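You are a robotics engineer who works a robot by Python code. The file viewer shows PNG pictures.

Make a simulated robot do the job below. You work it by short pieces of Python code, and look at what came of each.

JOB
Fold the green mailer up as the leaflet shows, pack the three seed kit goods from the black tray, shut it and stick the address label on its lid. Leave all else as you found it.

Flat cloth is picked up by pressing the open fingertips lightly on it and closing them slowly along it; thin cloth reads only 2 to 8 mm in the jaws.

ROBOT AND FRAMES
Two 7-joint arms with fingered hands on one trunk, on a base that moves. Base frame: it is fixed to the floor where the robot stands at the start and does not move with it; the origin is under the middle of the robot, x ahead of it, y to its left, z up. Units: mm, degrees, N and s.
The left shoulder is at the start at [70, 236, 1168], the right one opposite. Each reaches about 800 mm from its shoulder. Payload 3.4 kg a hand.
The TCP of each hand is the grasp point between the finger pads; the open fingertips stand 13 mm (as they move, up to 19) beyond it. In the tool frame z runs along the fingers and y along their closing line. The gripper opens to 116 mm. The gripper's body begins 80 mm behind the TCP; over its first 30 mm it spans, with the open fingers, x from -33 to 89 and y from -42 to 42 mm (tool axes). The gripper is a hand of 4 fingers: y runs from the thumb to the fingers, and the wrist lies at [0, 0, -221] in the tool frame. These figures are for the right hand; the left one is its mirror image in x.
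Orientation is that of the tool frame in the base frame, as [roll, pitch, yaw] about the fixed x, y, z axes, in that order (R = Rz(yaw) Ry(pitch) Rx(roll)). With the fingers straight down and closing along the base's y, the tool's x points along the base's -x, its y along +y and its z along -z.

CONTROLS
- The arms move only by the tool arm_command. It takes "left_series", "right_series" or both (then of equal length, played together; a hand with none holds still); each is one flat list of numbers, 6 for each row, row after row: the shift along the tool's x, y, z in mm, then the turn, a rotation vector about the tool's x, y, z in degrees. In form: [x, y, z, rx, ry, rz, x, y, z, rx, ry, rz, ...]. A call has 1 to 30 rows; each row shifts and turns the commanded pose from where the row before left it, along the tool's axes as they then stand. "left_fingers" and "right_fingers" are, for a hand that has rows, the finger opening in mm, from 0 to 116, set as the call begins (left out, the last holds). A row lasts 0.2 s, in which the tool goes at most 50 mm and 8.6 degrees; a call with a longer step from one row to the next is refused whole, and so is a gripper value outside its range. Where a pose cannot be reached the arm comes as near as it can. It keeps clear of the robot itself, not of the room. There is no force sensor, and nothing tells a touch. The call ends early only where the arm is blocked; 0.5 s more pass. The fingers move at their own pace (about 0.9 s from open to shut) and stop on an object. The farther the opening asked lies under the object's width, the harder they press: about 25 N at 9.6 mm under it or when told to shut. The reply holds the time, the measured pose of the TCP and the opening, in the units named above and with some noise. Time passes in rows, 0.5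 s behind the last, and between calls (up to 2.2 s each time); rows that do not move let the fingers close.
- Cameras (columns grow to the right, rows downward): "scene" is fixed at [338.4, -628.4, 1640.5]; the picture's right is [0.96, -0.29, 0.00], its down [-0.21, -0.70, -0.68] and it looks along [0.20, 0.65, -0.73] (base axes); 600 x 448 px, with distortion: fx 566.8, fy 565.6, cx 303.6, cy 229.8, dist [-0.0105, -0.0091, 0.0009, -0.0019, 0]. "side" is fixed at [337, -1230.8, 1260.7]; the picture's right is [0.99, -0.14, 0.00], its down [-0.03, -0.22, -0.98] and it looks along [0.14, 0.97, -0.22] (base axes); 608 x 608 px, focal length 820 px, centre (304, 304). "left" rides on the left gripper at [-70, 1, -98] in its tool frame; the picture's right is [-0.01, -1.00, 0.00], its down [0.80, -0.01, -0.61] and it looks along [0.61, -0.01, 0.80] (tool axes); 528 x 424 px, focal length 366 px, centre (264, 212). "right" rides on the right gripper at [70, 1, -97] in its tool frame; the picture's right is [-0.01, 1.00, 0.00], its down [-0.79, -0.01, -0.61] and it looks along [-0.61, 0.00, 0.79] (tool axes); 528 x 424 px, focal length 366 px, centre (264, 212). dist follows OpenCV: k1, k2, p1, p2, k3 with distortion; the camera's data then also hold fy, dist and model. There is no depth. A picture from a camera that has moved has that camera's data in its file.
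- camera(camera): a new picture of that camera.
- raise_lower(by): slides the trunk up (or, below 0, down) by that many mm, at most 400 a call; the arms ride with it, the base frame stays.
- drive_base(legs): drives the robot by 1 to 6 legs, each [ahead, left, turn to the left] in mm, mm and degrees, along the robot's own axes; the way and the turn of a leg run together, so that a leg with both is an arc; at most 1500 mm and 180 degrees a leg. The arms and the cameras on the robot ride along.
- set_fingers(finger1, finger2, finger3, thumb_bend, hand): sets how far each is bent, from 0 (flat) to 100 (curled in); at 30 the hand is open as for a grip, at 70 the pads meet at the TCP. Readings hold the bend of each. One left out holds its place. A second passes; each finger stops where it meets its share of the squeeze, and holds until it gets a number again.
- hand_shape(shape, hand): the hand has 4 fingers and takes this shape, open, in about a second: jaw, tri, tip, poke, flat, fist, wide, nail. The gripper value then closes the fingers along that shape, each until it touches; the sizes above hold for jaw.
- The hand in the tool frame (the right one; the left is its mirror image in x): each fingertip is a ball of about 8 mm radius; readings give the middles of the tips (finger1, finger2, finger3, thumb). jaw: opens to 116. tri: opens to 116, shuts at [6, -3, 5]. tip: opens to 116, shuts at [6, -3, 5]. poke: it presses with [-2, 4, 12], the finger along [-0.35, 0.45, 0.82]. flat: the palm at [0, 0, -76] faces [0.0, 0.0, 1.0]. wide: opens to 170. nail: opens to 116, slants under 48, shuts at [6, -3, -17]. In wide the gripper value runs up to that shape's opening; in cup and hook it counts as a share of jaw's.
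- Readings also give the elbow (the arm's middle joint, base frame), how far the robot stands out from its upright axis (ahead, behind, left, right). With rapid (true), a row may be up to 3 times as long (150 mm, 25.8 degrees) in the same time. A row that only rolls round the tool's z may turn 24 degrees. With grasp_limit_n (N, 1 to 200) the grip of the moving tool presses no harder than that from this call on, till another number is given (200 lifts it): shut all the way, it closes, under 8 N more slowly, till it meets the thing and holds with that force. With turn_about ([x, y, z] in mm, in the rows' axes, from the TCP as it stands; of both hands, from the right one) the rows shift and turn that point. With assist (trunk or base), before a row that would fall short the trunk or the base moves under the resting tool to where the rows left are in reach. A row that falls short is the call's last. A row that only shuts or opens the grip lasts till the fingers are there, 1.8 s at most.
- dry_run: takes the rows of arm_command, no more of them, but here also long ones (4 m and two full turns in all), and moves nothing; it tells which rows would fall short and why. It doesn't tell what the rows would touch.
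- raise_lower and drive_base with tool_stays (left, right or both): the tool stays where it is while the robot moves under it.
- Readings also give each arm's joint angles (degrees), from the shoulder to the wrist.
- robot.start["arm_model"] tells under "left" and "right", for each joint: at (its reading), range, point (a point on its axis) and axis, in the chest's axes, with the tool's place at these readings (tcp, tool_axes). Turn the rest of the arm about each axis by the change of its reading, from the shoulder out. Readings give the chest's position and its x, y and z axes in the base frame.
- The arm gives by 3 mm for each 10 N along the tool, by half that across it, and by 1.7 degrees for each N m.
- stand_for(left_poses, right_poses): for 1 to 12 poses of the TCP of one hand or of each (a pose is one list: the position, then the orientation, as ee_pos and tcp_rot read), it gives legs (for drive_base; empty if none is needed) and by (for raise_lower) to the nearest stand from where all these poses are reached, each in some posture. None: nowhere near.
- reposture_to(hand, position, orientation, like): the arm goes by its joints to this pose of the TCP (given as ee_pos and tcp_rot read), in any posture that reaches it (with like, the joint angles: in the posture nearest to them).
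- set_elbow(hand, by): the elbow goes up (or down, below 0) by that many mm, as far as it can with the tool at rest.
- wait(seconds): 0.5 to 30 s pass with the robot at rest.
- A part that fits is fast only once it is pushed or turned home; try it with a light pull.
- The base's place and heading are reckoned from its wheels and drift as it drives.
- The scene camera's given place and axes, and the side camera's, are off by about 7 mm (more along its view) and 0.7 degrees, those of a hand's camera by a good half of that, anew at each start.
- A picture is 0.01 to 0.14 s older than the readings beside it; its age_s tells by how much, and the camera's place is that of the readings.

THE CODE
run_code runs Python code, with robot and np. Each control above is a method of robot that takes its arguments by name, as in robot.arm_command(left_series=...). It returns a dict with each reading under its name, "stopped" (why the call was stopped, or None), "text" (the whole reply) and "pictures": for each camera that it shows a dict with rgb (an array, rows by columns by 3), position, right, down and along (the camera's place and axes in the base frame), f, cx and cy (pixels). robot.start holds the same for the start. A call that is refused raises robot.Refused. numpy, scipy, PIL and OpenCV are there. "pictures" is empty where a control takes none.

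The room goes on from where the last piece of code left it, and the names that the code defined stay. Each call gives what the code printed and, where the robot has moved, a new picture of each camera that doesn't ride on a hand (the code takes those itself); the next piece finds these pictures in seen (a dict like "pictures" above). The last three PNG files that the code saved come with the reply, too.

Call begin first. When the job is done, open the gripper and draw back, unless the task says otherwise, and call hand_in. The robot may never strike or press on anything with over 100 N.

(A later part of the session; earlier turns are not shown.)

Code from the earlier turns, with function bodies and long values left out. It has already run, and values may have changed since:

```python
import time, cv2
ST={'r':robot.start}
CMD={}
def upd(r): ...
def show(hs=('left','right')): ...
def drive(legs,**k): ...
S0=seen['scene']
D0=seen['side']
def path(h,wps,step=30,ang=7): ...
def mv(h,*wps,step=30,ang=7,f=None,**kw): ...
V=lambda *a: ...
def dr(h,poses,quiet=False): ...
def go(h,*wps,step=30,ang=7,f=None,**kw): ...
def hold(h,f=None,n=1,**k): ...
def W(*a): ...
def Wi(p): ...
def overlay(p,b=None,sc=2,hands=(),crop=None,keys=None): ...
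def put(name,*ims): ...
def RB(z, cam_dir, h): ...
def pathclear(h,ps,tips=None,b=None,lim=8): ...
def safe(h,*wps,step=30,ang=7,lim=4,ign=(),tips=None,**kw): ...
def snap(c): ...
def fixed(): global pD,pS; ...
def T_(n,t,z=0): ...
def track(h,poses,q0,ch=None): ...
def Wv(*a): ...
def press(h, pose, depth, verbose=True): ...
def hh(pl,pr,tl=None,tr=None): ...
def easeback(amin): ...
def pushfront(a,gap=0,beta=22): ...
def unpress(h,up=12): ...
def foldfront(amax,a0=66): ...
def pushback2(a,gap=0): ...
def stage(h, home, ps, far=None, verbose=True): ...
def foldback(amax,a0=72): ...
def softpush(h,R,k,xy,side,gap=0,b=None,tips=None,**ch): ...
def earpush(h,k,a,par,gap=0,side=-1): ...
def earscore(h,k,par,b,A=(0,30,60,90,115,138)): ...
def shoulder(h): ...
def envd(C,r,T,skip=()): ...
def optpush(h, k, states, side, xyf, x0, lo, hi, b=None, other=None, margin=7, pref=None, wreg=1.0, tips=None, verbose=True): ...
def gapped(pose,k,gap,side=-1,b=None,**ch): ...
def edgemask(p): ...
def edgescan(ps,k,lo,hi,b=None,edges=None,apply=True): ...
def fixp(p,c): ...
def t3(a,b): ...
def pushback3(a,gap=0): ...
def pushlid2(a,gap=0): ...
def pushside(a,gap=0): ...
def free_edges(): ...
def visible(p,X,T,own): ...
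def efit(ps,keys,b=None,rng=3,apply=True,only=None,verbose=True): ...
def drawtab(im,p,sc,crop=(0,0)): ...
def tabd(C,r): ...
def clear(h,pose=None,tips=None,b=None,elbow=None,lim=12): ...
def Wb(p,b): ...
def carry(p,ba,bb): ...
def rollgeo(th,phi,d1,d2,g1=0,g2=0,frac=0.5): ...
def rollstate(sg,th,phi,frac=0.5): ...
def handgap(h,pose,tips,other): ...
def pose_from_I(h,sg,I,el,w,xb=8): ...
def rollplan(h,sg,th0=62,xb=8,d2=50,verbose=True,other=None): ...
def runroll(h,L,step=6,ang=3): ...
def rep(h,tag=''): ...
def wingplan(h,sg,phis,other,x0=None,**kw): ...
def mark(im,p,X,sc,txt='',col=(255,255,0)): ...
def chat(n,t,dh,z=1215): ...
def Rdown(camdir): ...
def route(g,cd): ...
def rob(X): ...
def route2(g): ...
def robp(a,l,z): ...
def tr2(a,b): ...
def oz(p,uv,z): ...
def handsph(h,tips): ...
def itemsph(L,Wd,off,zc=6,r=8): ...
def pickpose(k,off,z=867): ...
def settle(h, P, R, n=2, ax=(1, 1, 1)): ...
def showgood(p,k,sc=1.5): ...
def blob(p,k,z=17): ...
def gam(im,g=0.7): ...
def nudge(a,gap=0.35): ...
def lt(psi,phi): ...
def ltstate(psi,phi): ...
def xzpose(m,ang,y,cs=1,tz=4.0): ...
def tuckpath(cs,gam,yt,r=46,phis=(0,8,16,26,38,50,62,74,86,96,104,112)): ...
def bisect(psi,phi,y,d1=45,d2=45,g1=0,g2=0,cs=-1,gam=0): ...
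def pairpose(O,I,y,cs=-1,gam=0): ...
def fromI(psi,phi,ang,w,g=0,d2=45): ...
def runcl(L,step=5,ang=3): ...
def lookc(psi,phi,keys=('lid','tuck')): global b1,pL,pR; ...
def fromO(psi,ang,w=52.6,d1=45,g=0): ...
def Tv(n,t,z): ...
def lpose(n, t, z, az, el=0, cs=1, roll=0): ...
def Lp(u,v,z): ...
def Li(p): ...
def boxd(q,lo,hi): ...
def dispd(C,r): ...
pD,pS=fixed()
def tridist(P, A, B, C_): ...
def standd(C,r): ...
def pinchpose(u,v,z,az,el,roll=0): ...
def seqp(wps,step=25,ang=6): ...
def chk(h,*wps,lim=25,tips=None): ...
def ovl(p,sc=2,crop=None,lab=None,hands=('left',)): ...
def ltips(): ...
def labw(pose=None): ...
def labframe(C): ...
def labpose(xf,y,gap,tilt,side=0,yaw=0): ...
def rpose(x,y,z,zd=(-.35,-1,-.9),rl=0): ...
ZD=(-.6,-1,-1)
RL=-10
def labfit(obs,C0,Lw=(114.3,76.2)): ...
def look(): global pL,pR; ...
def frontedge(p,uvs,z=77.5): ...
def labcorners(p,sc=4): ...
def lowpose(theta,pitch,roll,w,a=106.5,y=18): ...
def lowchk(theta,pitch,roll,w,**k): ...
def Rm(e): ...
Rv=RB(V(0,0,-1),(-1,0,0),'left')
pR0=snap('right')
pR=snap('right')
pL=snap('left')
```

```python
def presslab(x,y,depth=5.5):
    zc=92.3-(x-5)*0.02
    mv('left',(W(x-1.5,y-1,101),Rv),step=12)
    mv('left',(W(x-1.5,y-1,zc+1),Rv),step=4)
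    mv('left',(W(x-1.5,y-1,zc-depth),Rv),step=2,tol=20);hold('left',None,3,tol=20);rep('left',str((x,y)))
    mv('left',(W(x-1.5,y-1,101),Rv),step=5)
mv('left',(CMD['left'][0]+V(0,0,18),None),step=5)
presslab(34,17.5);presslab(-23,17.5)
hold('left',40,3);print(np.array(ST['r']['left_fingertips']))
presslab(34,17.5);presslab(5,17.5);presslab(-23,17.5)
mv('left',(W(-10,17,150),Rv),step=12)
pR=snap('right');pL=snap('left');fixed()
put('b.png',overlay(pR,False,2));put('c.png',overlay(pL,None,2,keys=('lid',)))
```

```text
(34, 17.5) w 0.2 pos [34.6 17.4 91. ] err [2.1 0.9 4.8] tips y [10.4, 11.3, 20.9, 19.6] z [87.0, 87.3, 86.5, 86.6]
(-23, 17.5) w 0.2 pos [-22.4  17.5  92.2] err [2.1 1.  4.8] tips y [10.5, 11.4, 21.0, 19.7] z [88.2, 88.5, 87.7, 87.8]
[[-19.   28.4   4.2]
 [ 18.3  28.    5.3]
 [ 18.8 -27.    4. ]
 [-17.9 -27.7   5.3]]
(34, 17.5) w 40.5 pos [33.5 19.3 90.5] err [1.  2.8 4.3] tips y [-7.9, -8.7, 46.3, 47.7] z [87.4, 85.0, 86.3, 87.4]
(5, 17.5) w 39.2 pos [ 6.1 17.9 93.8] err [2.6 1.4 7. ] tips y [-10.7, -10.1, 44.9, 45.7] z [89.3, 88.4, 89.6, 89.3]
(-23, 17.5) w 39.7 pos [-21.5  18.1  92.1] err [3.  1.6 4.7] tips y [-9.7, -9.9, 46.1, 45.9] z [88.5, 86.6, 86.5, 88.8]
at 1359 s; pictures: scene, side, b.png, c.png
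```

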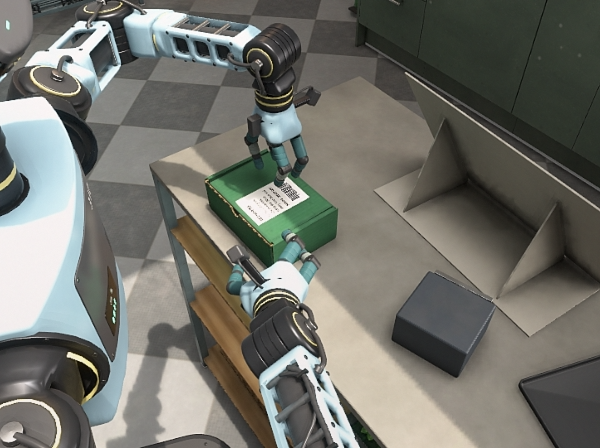

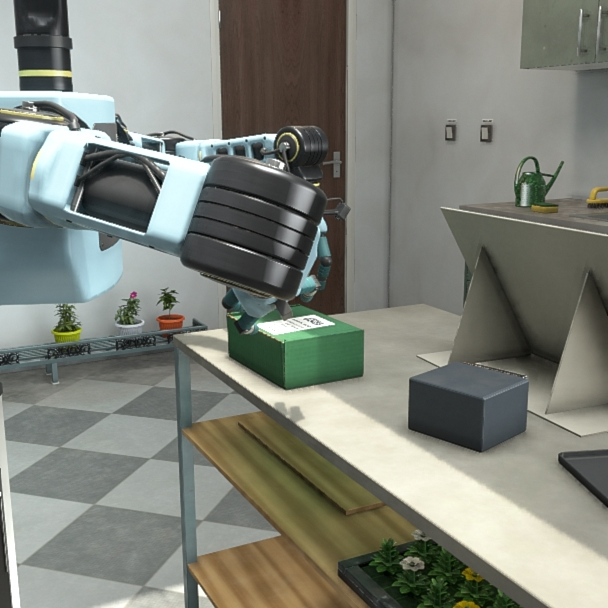

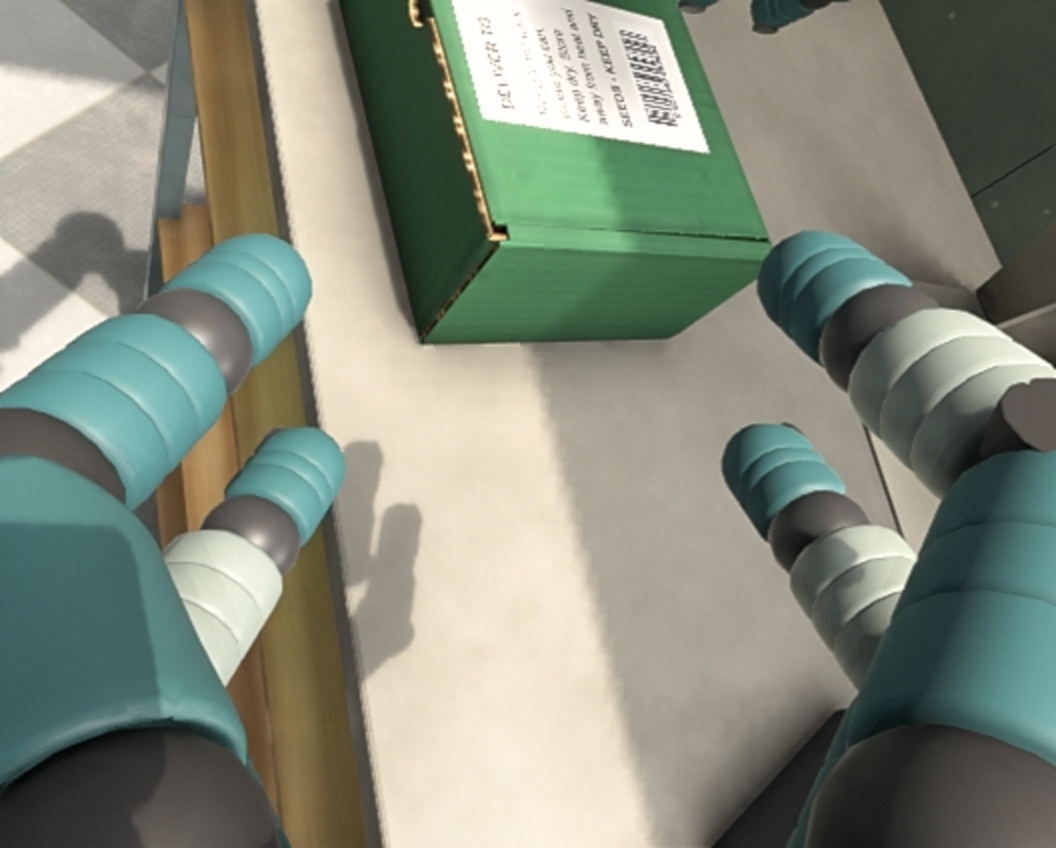

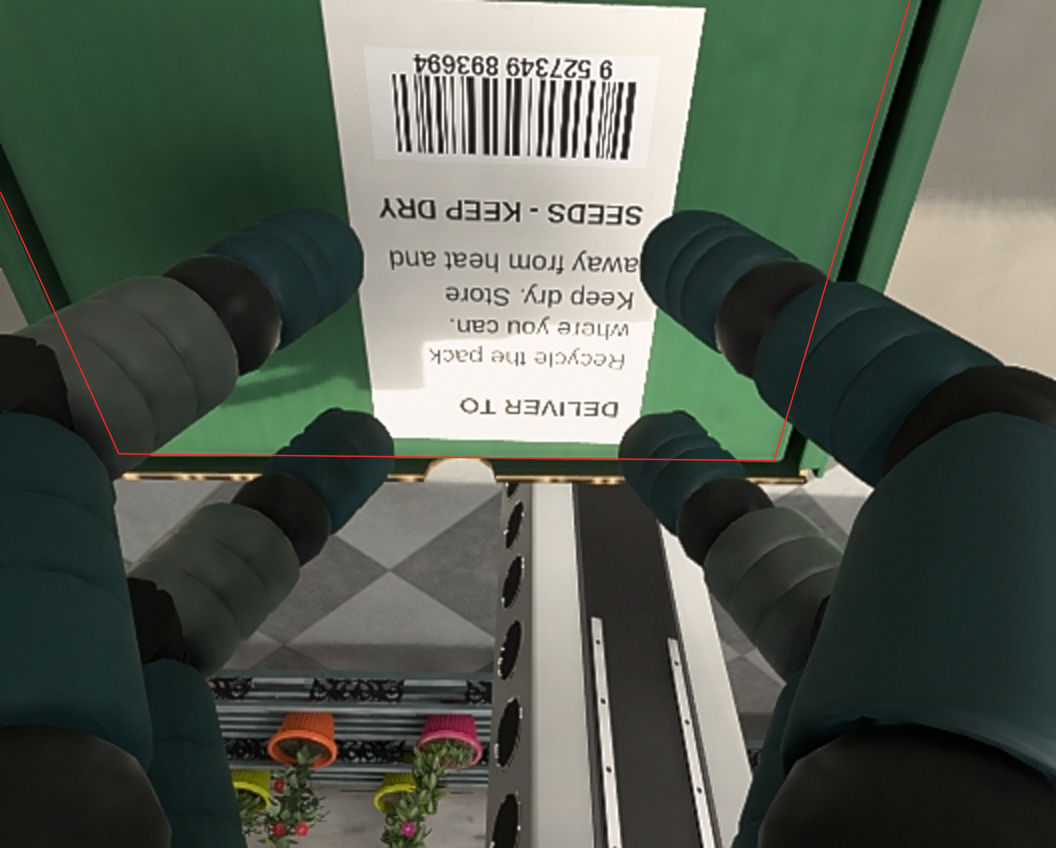

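```python
pRa=snap('right')
hold('left',0,3)
mv('left',(W(28,16.5,99),Rv),step=10);mv('left',(W(28,16.5,92.5),Rv),step=3);mv('left',(W(28,16.5,89.5),Rv),step=1.5);rep('left')
pLa=snap('left')
mv('left',(W(18,16.5,89.7),Rv),step=2);rep('left')
pLb=snap('left');pRb=snap('right')
mv('left',(CMD['left'][0]+V(0,0,15),None),step=5)
put('a.png',overlay(pLa,False,1.6),overlay(pLb,False,1.6));put('b.png',overlay(pRa,False,3,crop=(160,0,400,180)),overlay(pRb,False,3,crop=(160,0,400,180)))
```

```text
w 0.0 pos [29.9 17.5 90.3] err [1.9 1.  0.8] tips y [12.5, 12.4, 22.1, 21.8] z [86.3, 84.6, 85.2, 87.1]
 w 0.0 pos [20.5 17.  90.2] err [2.5 0.5 0.5] tips y [12.1, 12.0, 21.7, 21.4] z [86.2, 84.6, 85.1, 87.0]
at 1368 s; pictures: scene, side, a.png, b.png
```

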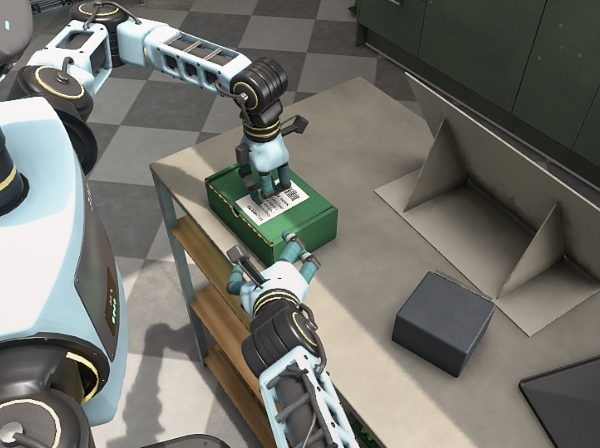

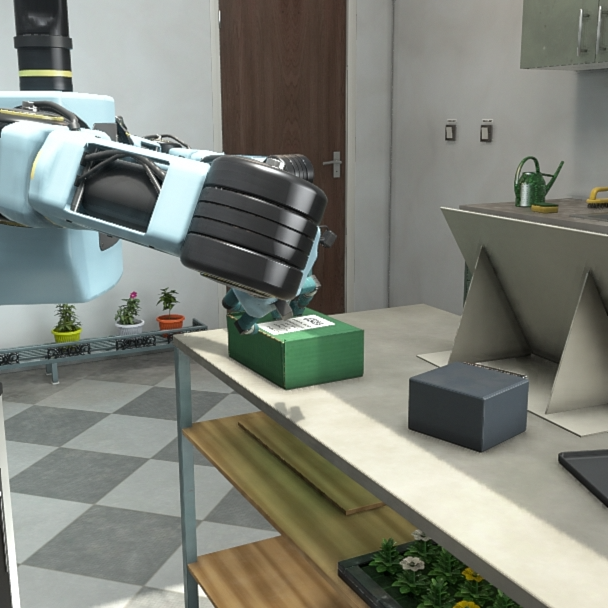

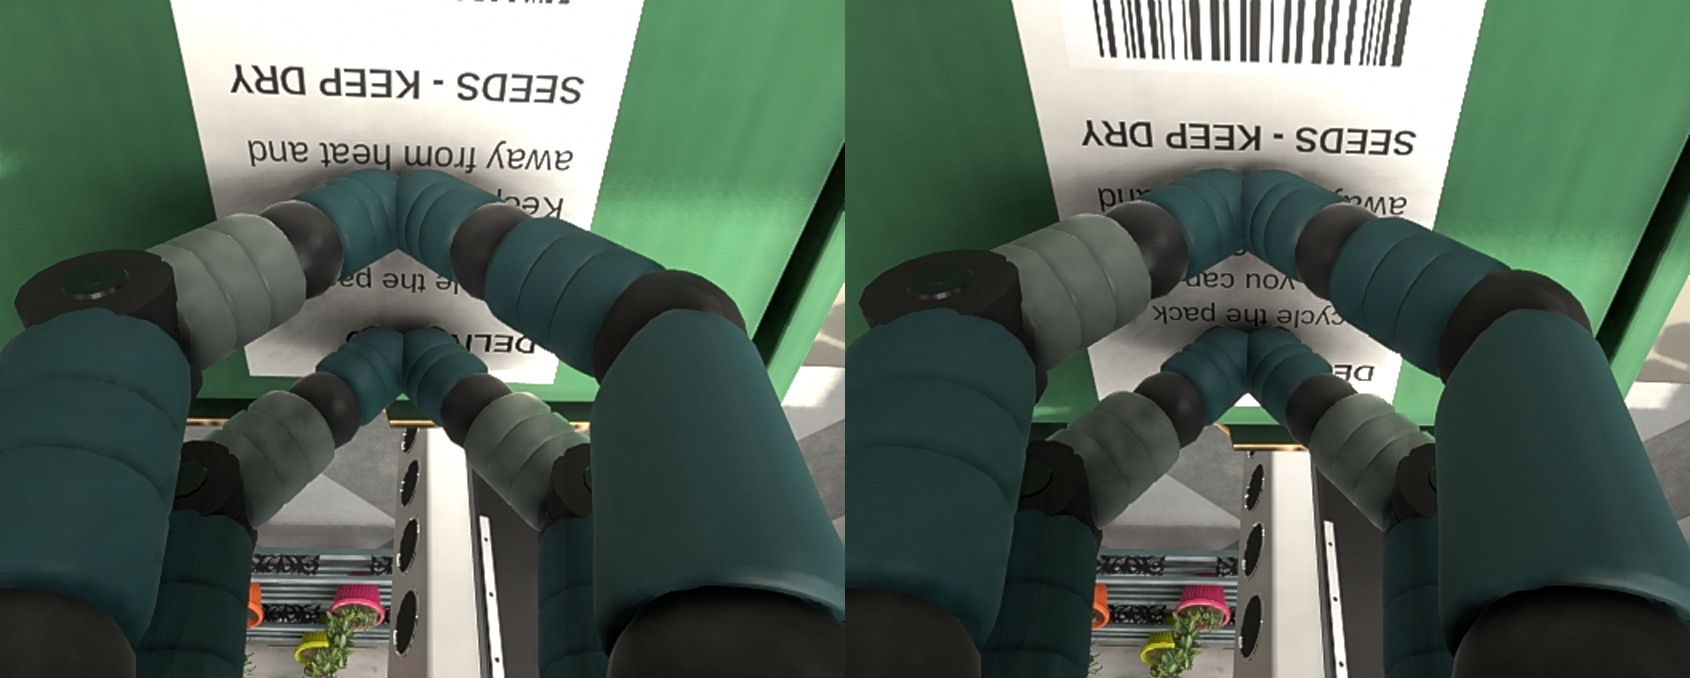

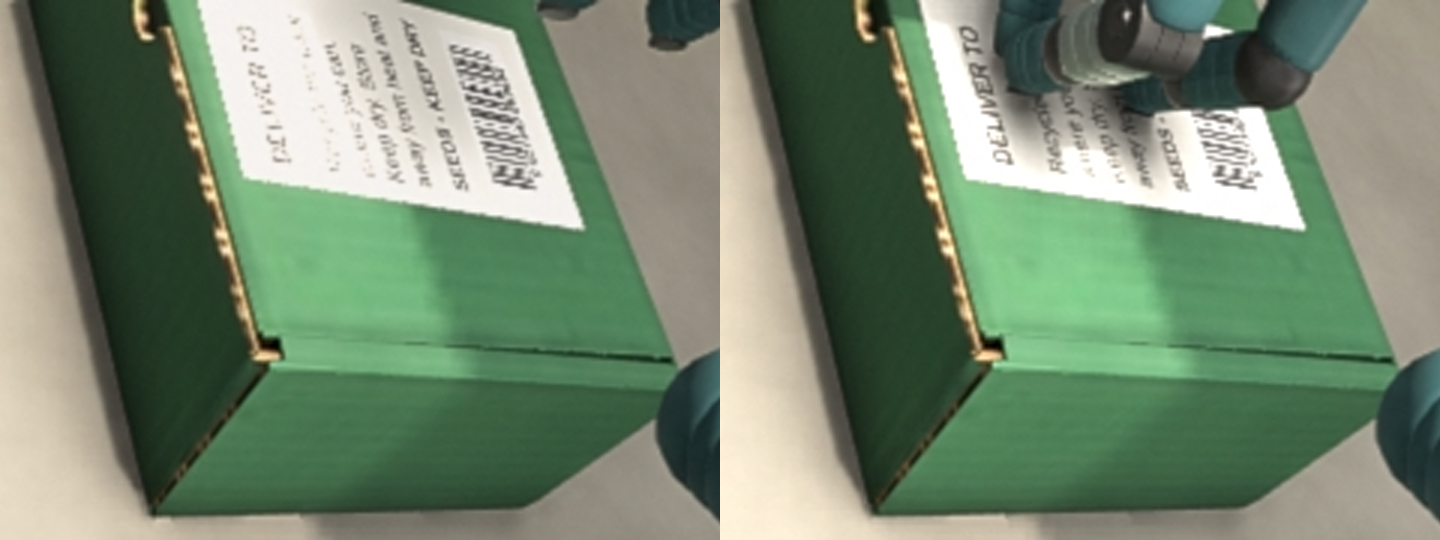

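```python
mv('left',(W(32,16.5,99),Rv),step=10);mv('left',(W(32,16.5,92),Rv),step=3);mv('left',(W(32,16.5,87),Rv),step=1.5);rep('left')
pLa=snap('left')
mv('left',(W(20,16.5,87.3),Rv),step=2);rep('left')
pLb=snap('left');pRb=snap('right')
put('a.png',overlay(pLa,False,1.6),overlay(pLb,False,1.6));put('b.png',overlay(pRa,False,3,crop=(160,0,400,180)),overlay(pRb,False,3,crop=(160,0,400,180)))
```

```text
w 0.0 pos [33.8 18.  89.3] err [1.8 1.5 2.3] tips y [13.0, 12.9, 22.6, 22.3] z [85.3, 83.6, 84.2, 86.1]
 w 0.0 pos [24.3 18.2 91.4] err [4.3 1.7 4.1] tips y [13.0, 13.1, 22.8, 22.6] z [89.0, 85.8, 86.3, 88.1]
at 1372 s; pictures: scene, side, a.png, b.png
```

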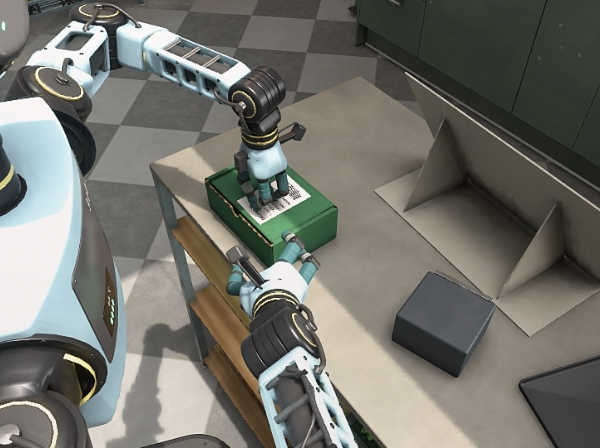

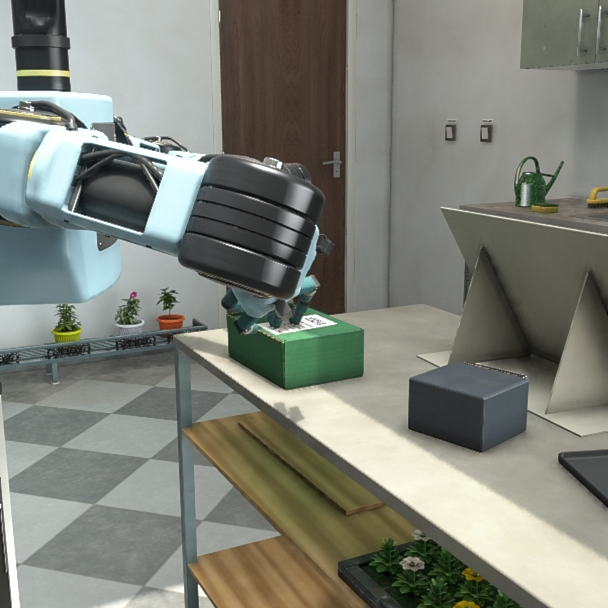

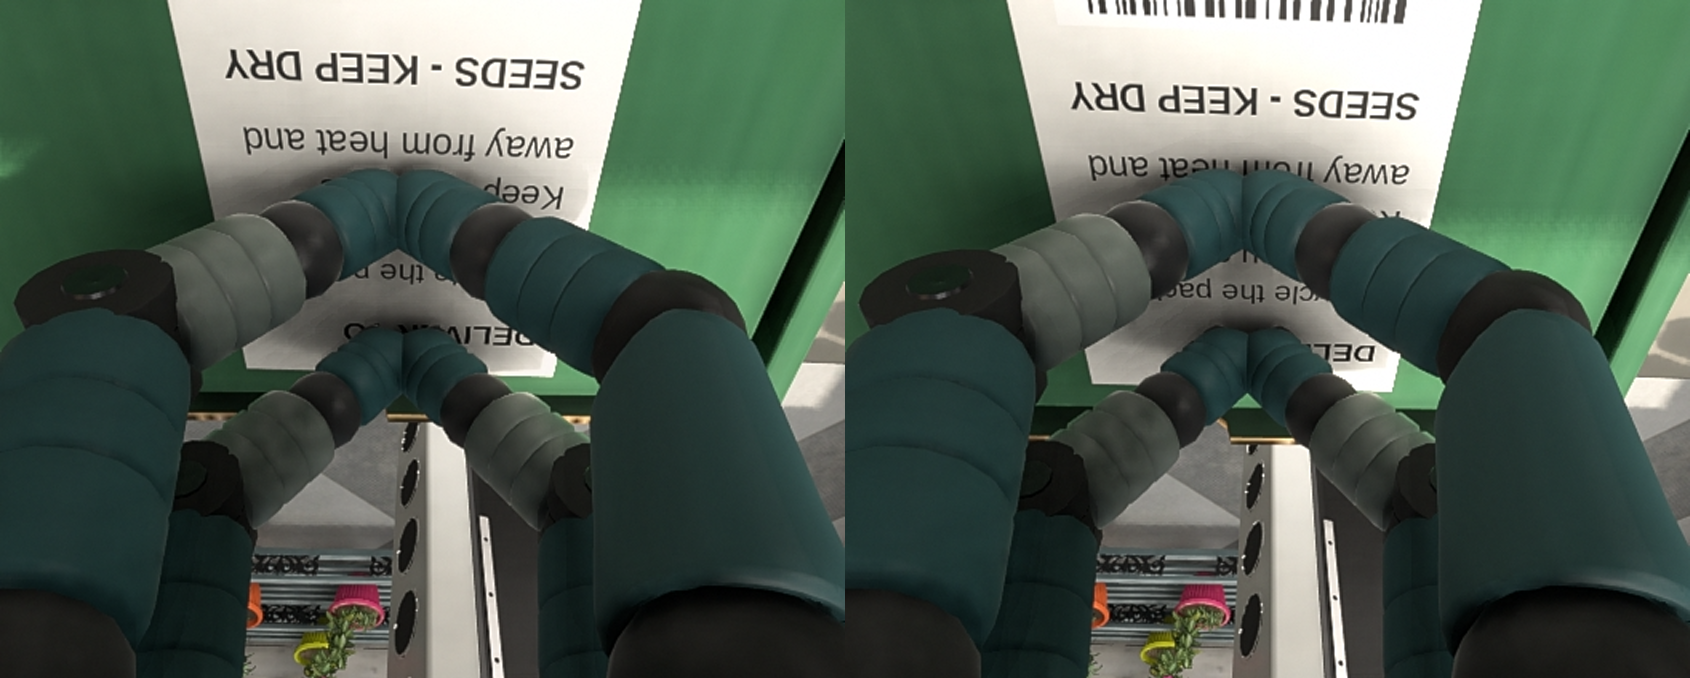

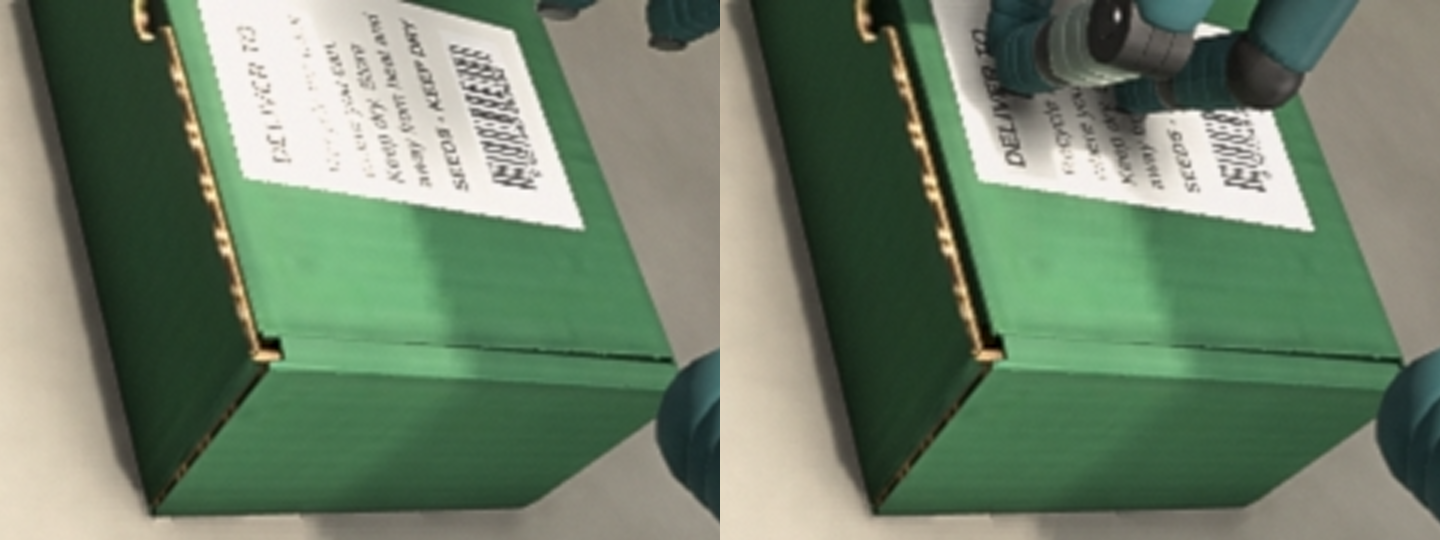

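```python
mv('left',(W(33,16.5,87),Rv),step=2);rep('left')
pRb=snap('right')
mv('left',(CMD['left'][0]+V(0,0,14),None),step=3);rep('left')
pRc=snap('right');pLc=snap('left')
put('a.png',overlay(pLc,None,2,keys=('lid',)));put('b.png',overlay(pRa,False,2.5,crop=(160,0,400,180)),overlay(pRb,False,2.5,crop=(160,0,400,180)),overlay(pRc,False,2.5,crop=(160,0,400,180)))
```

```text
w 0.0 pos [32.7 16.9 90.3] err [-0.3  0.4  3.3] tips y [11.6, 11.8, 21.5, 21.2] z [88.0, 84.6, 85.1, 87.1]
 w 0.0 pos [ 34.6  16.7 101.3] err [1.6 0.2 0.3] tips y [11.5, 11.7, 21.4, 21.1] z [98.9, 95.7, 96.2, 98.1]
at 1376 s; pictures: scene, side, a.png, b.png
```

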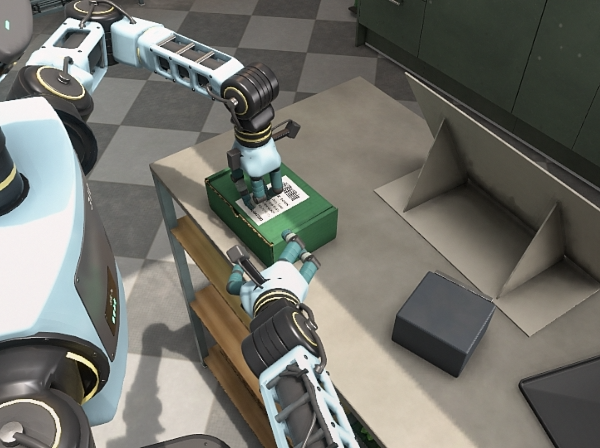

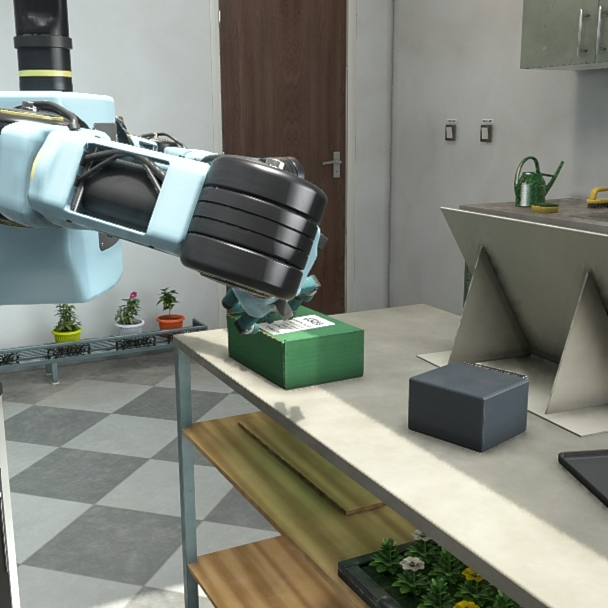

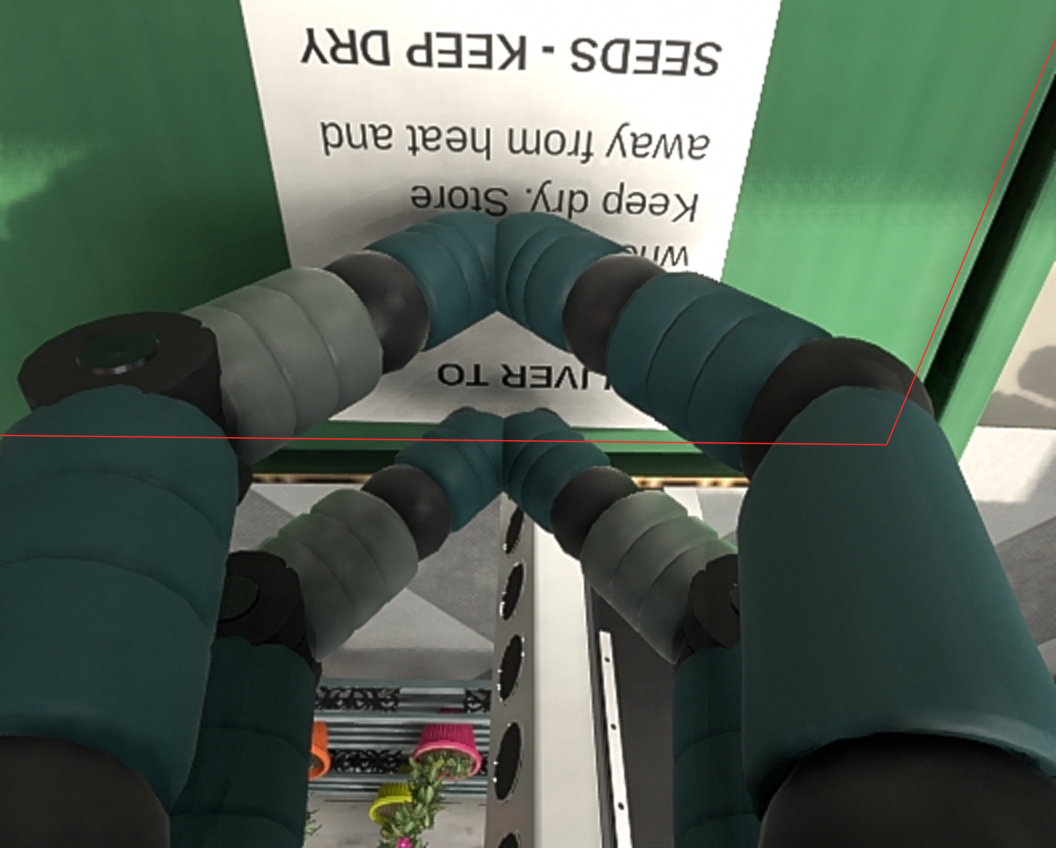

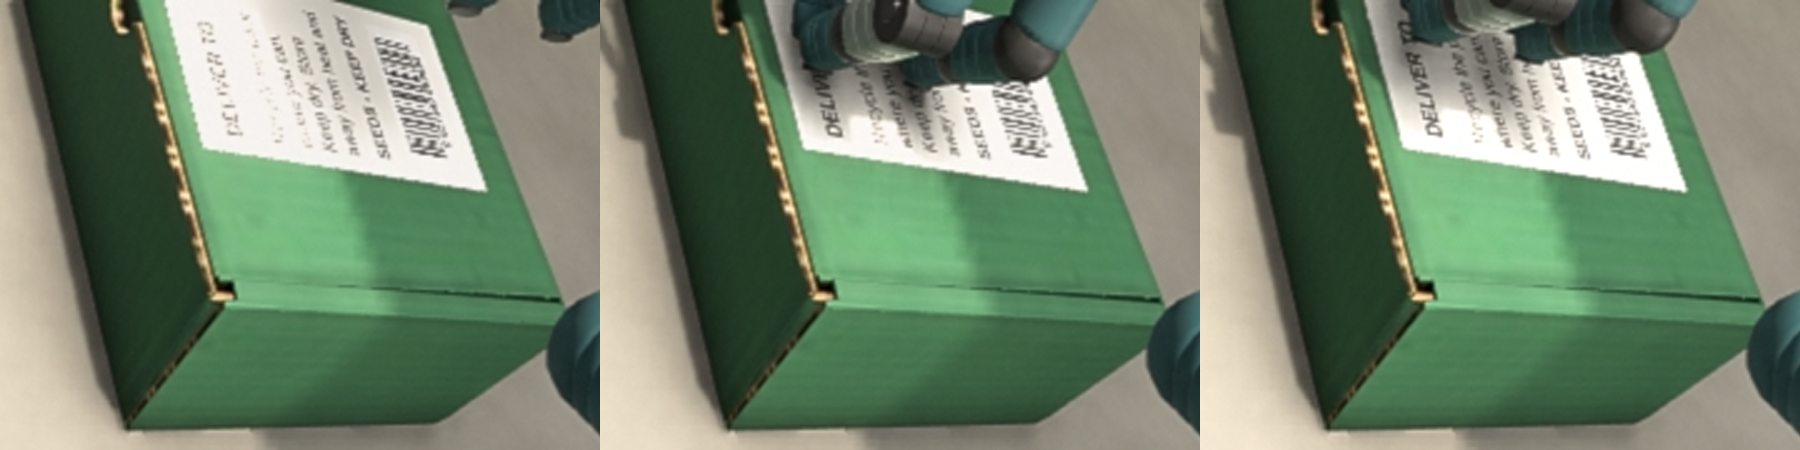

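```python
safe('left',(W(10,10,200),Rv),lim=0,step=15)
hold('left',116,2);hold('right',116,2)
Rl=RB(V(.0,.25,-1),(-1,0,0),'left')
safe('left',(W(-45,-60,230),Rl),lim=20)
safe('right',rpose(150,300,220,ZD,RL),(T_(-90,800,260),RB(V(0,0,-1),(1,0,0),'right')),lim=20)
show();upd(robot.wait(seconds=3))
pL=snap('left');fixed()
put('a.png',overlay(pL,False,2))
s0=S0['rgb'] if isinstance(S0,dict) else S0;d0=D0['rgb'] if isinstance(D0,dict) else D0
put('b.png',cv2.resize(s0,None,fx=1.5,fy=1.5),cv2.resize(pS['rgb'],None,fx=1.5,fy=1.5));put('c.png',cv2.resize(d0,None,fx=1.5,fy=1.5),cv2.resize(pD['rgb'],None,fx=1.5,fy=1.5))
```

```text
left pos [ 515.8  176.6 1079.1] rot [-166.     0.1 -161.6] err [-0.4 -1.9 -1.9] ang 0.2 w 115.4 J [ 63.  94. -52. 113. -73.  90. -47.] elb [ 214.  322. 1239.]
right pos [ 437.3 -427.1 1110.4] rot [ 179.9   -0.2 -161.5] err [ 0.3 -0.2 -0.6] ang 0.2 w 116.2 J [113.  67. -92. 128. 109. -99. -49.] elb [ 258. -672. 1277.]
at 1389 s; pictures: scene, side, a.png, b.png, c.png
```

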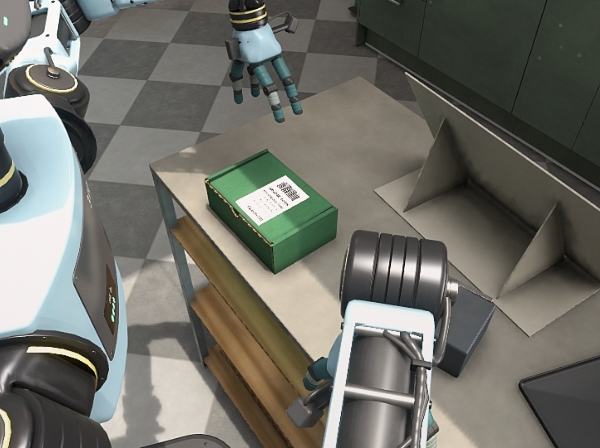

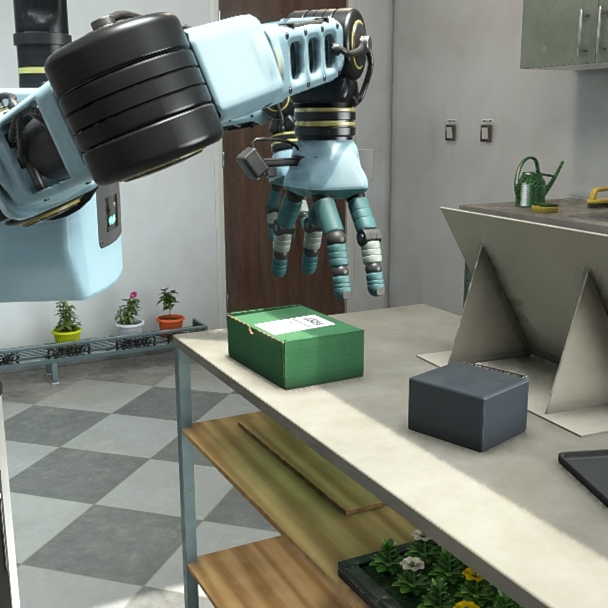

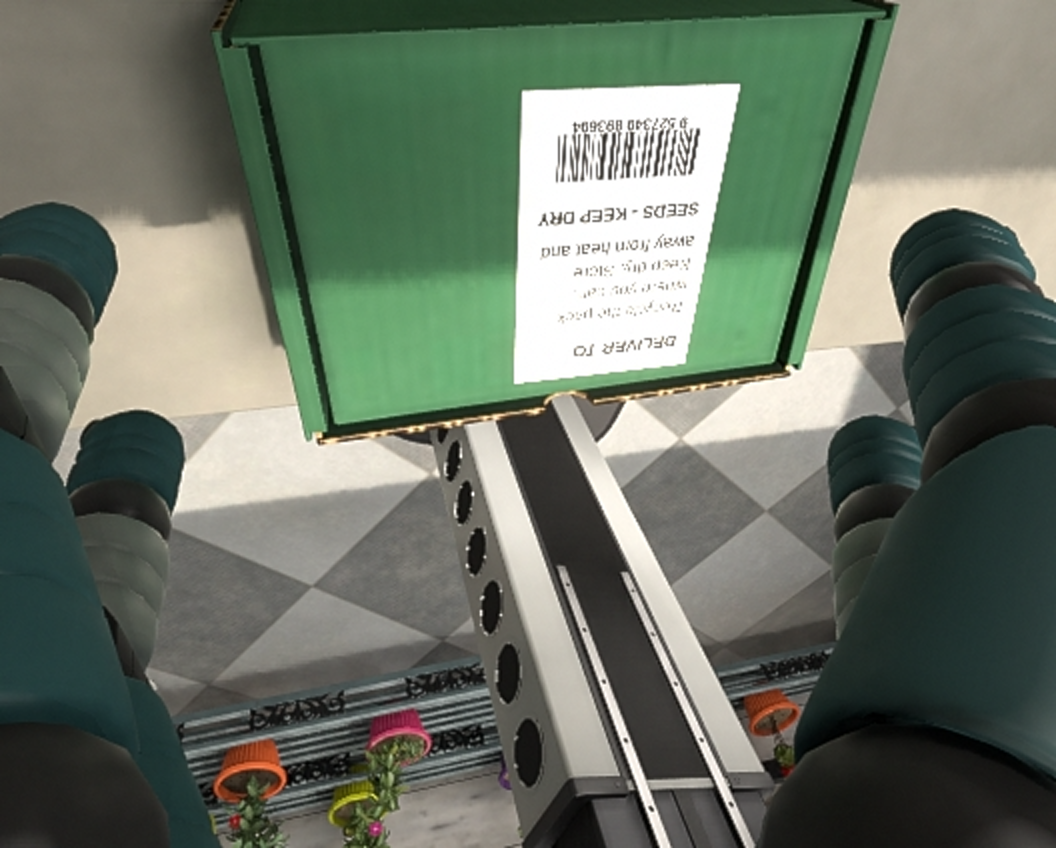

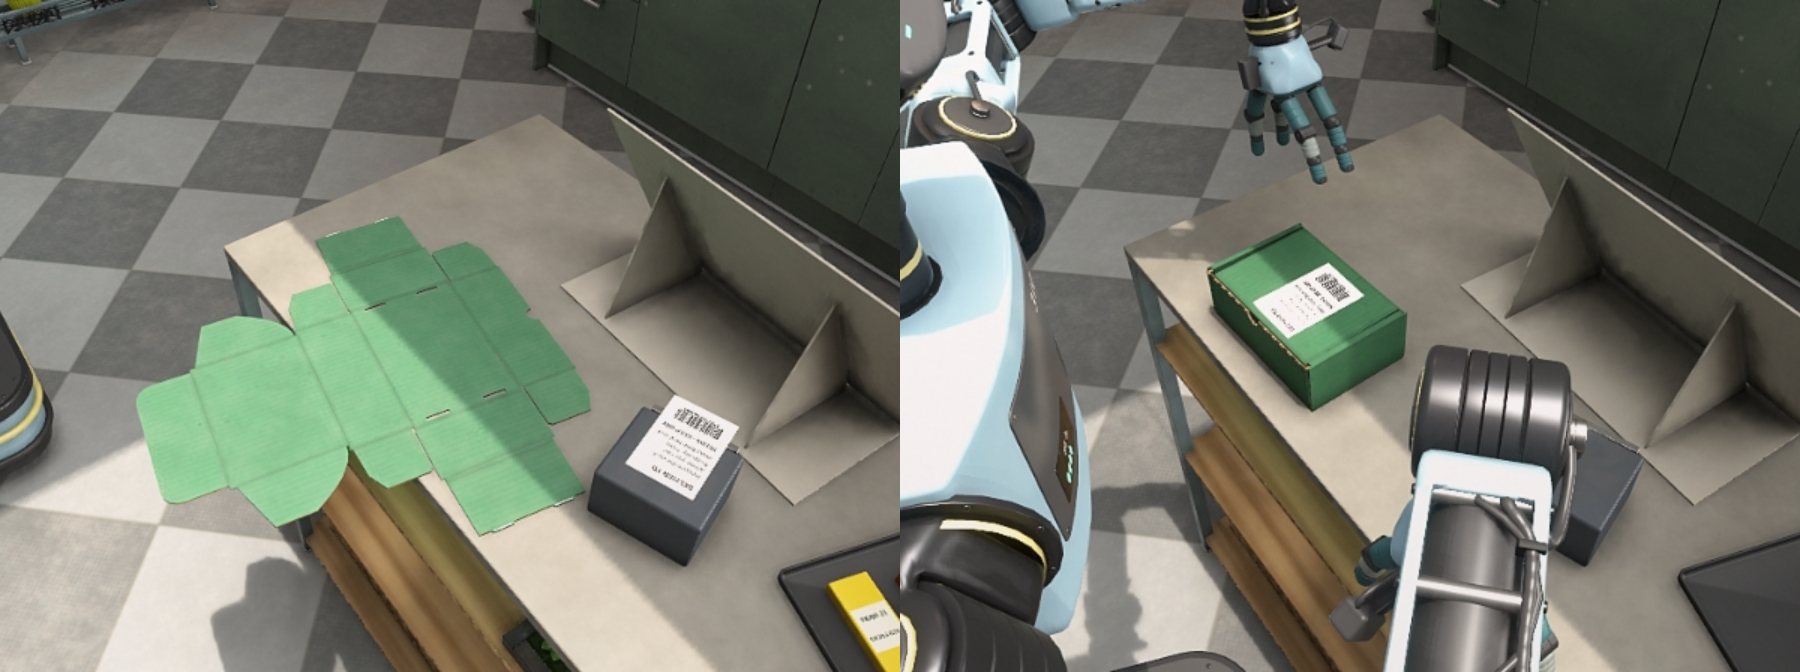

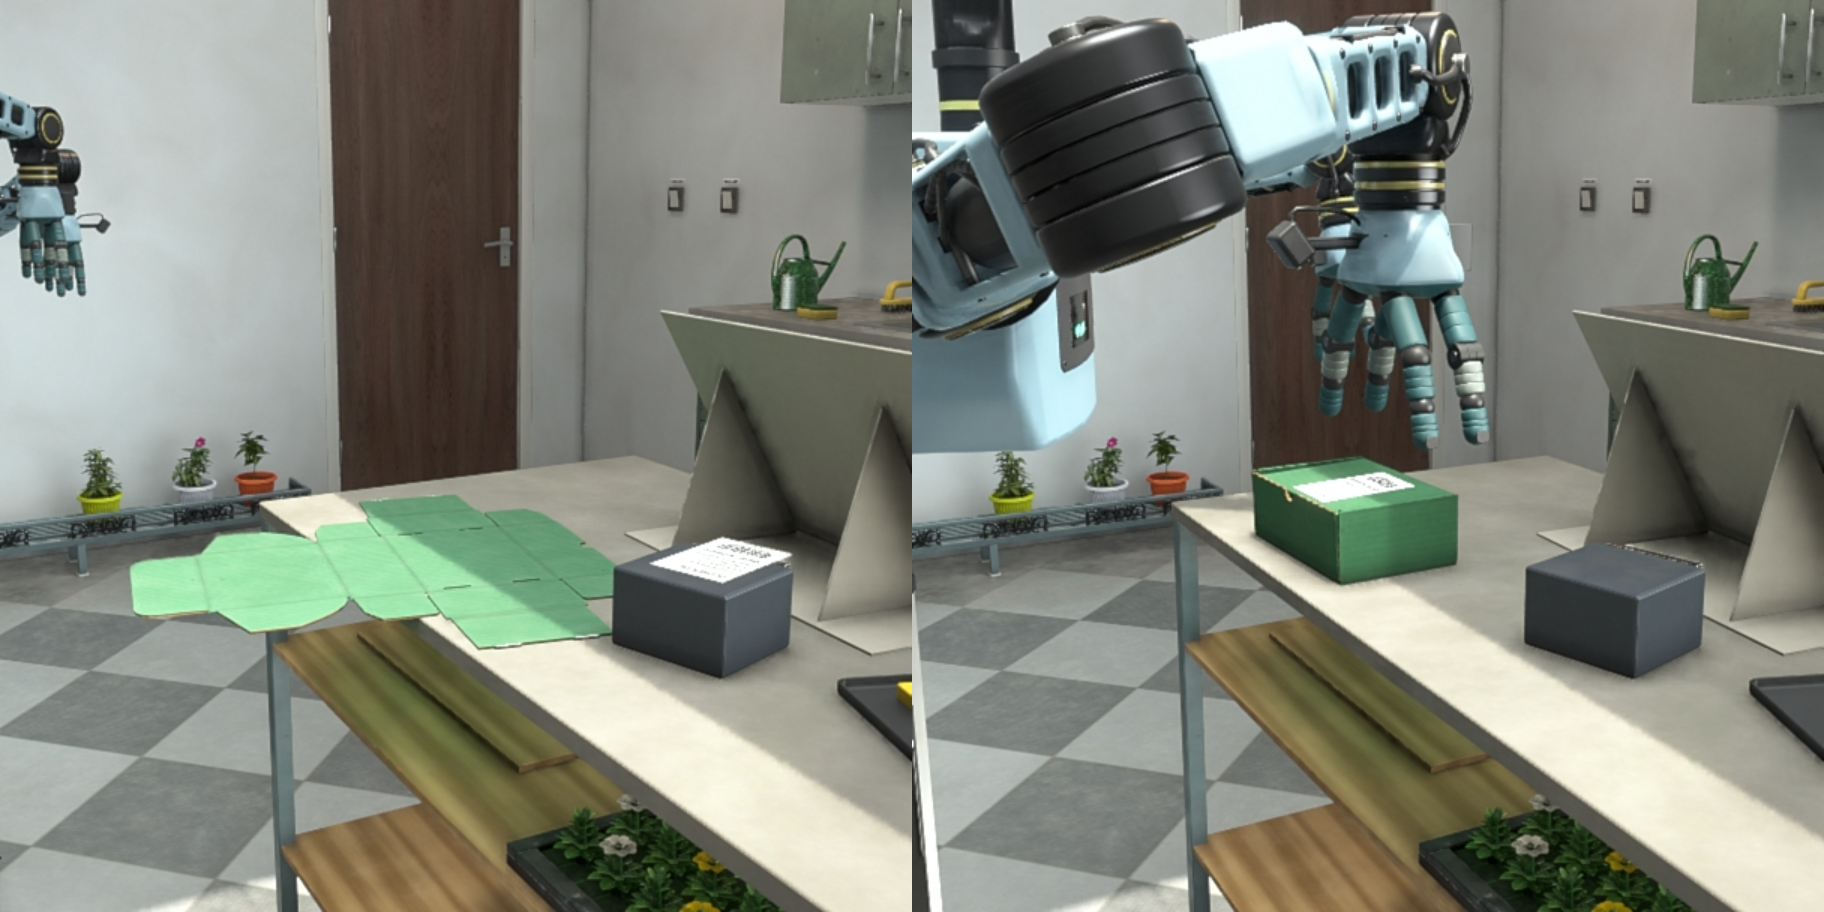

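```python
drive([[-220,0,0]]);upd(robot.wait(seconds=3));fixed();show()
put('a.png',overlay(pD,False,5,crop=(210,285,380,400)),overlay(pS,False,4,crop=(190,135,355,285)))
```

```text
base [-121.9, -168.3, -3.7] [472.0, 263.0, 572.0, 538.0]
left pos [ 295.8  189.3 1079.2] rot [-166.     0.1 -161.7] err [ 1.   0.  -1.3] ang 0.1 w 115.4 J [ 63.  94. -52. 113. -73.  90. -47.] elb [  -7.  336. 1239.]
right pos [ 218.6 -412.7 1110.8] rot [ 179.9   -0.3 -161.7] err [ 4.7 -1.1 -1.1] ang 0.4 w 116.2 J [113.  67. -92. 129. 109. -99. -49.] elb [  42. -654. 1276.]
at 1394 s; pictures: scene, side, a.png
```

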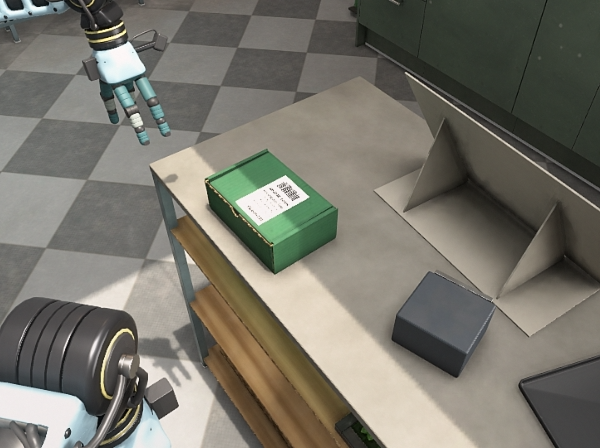

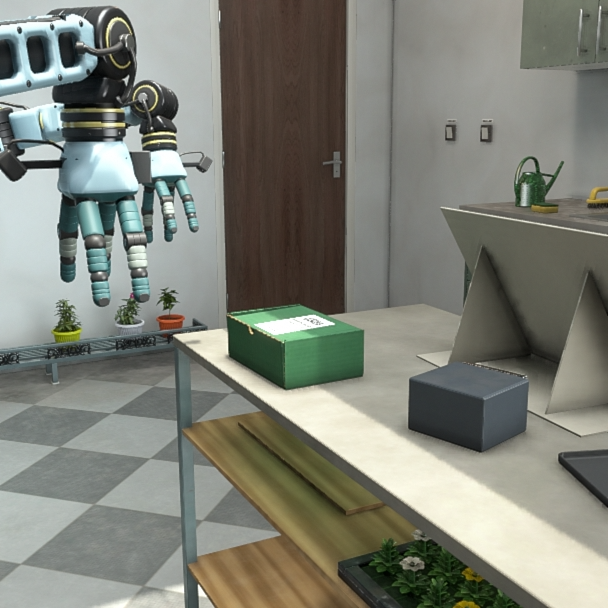

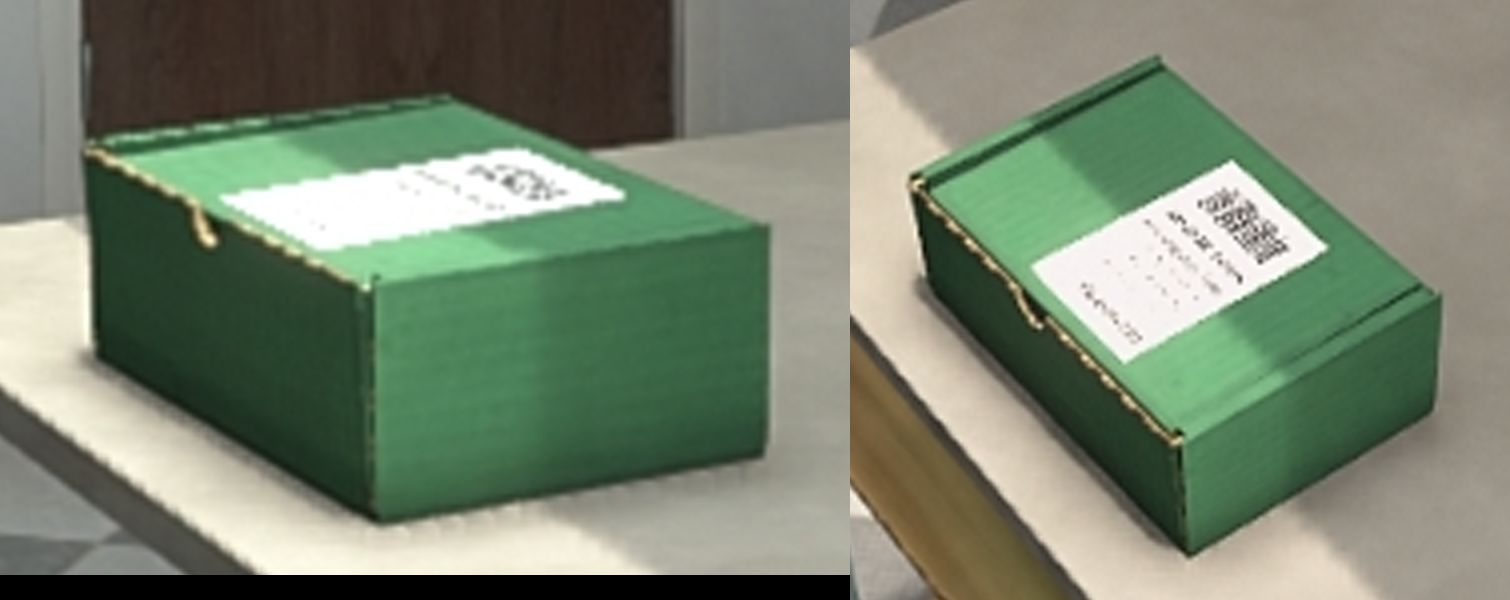

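Request:
hand_in()

```text
Handed in.
```

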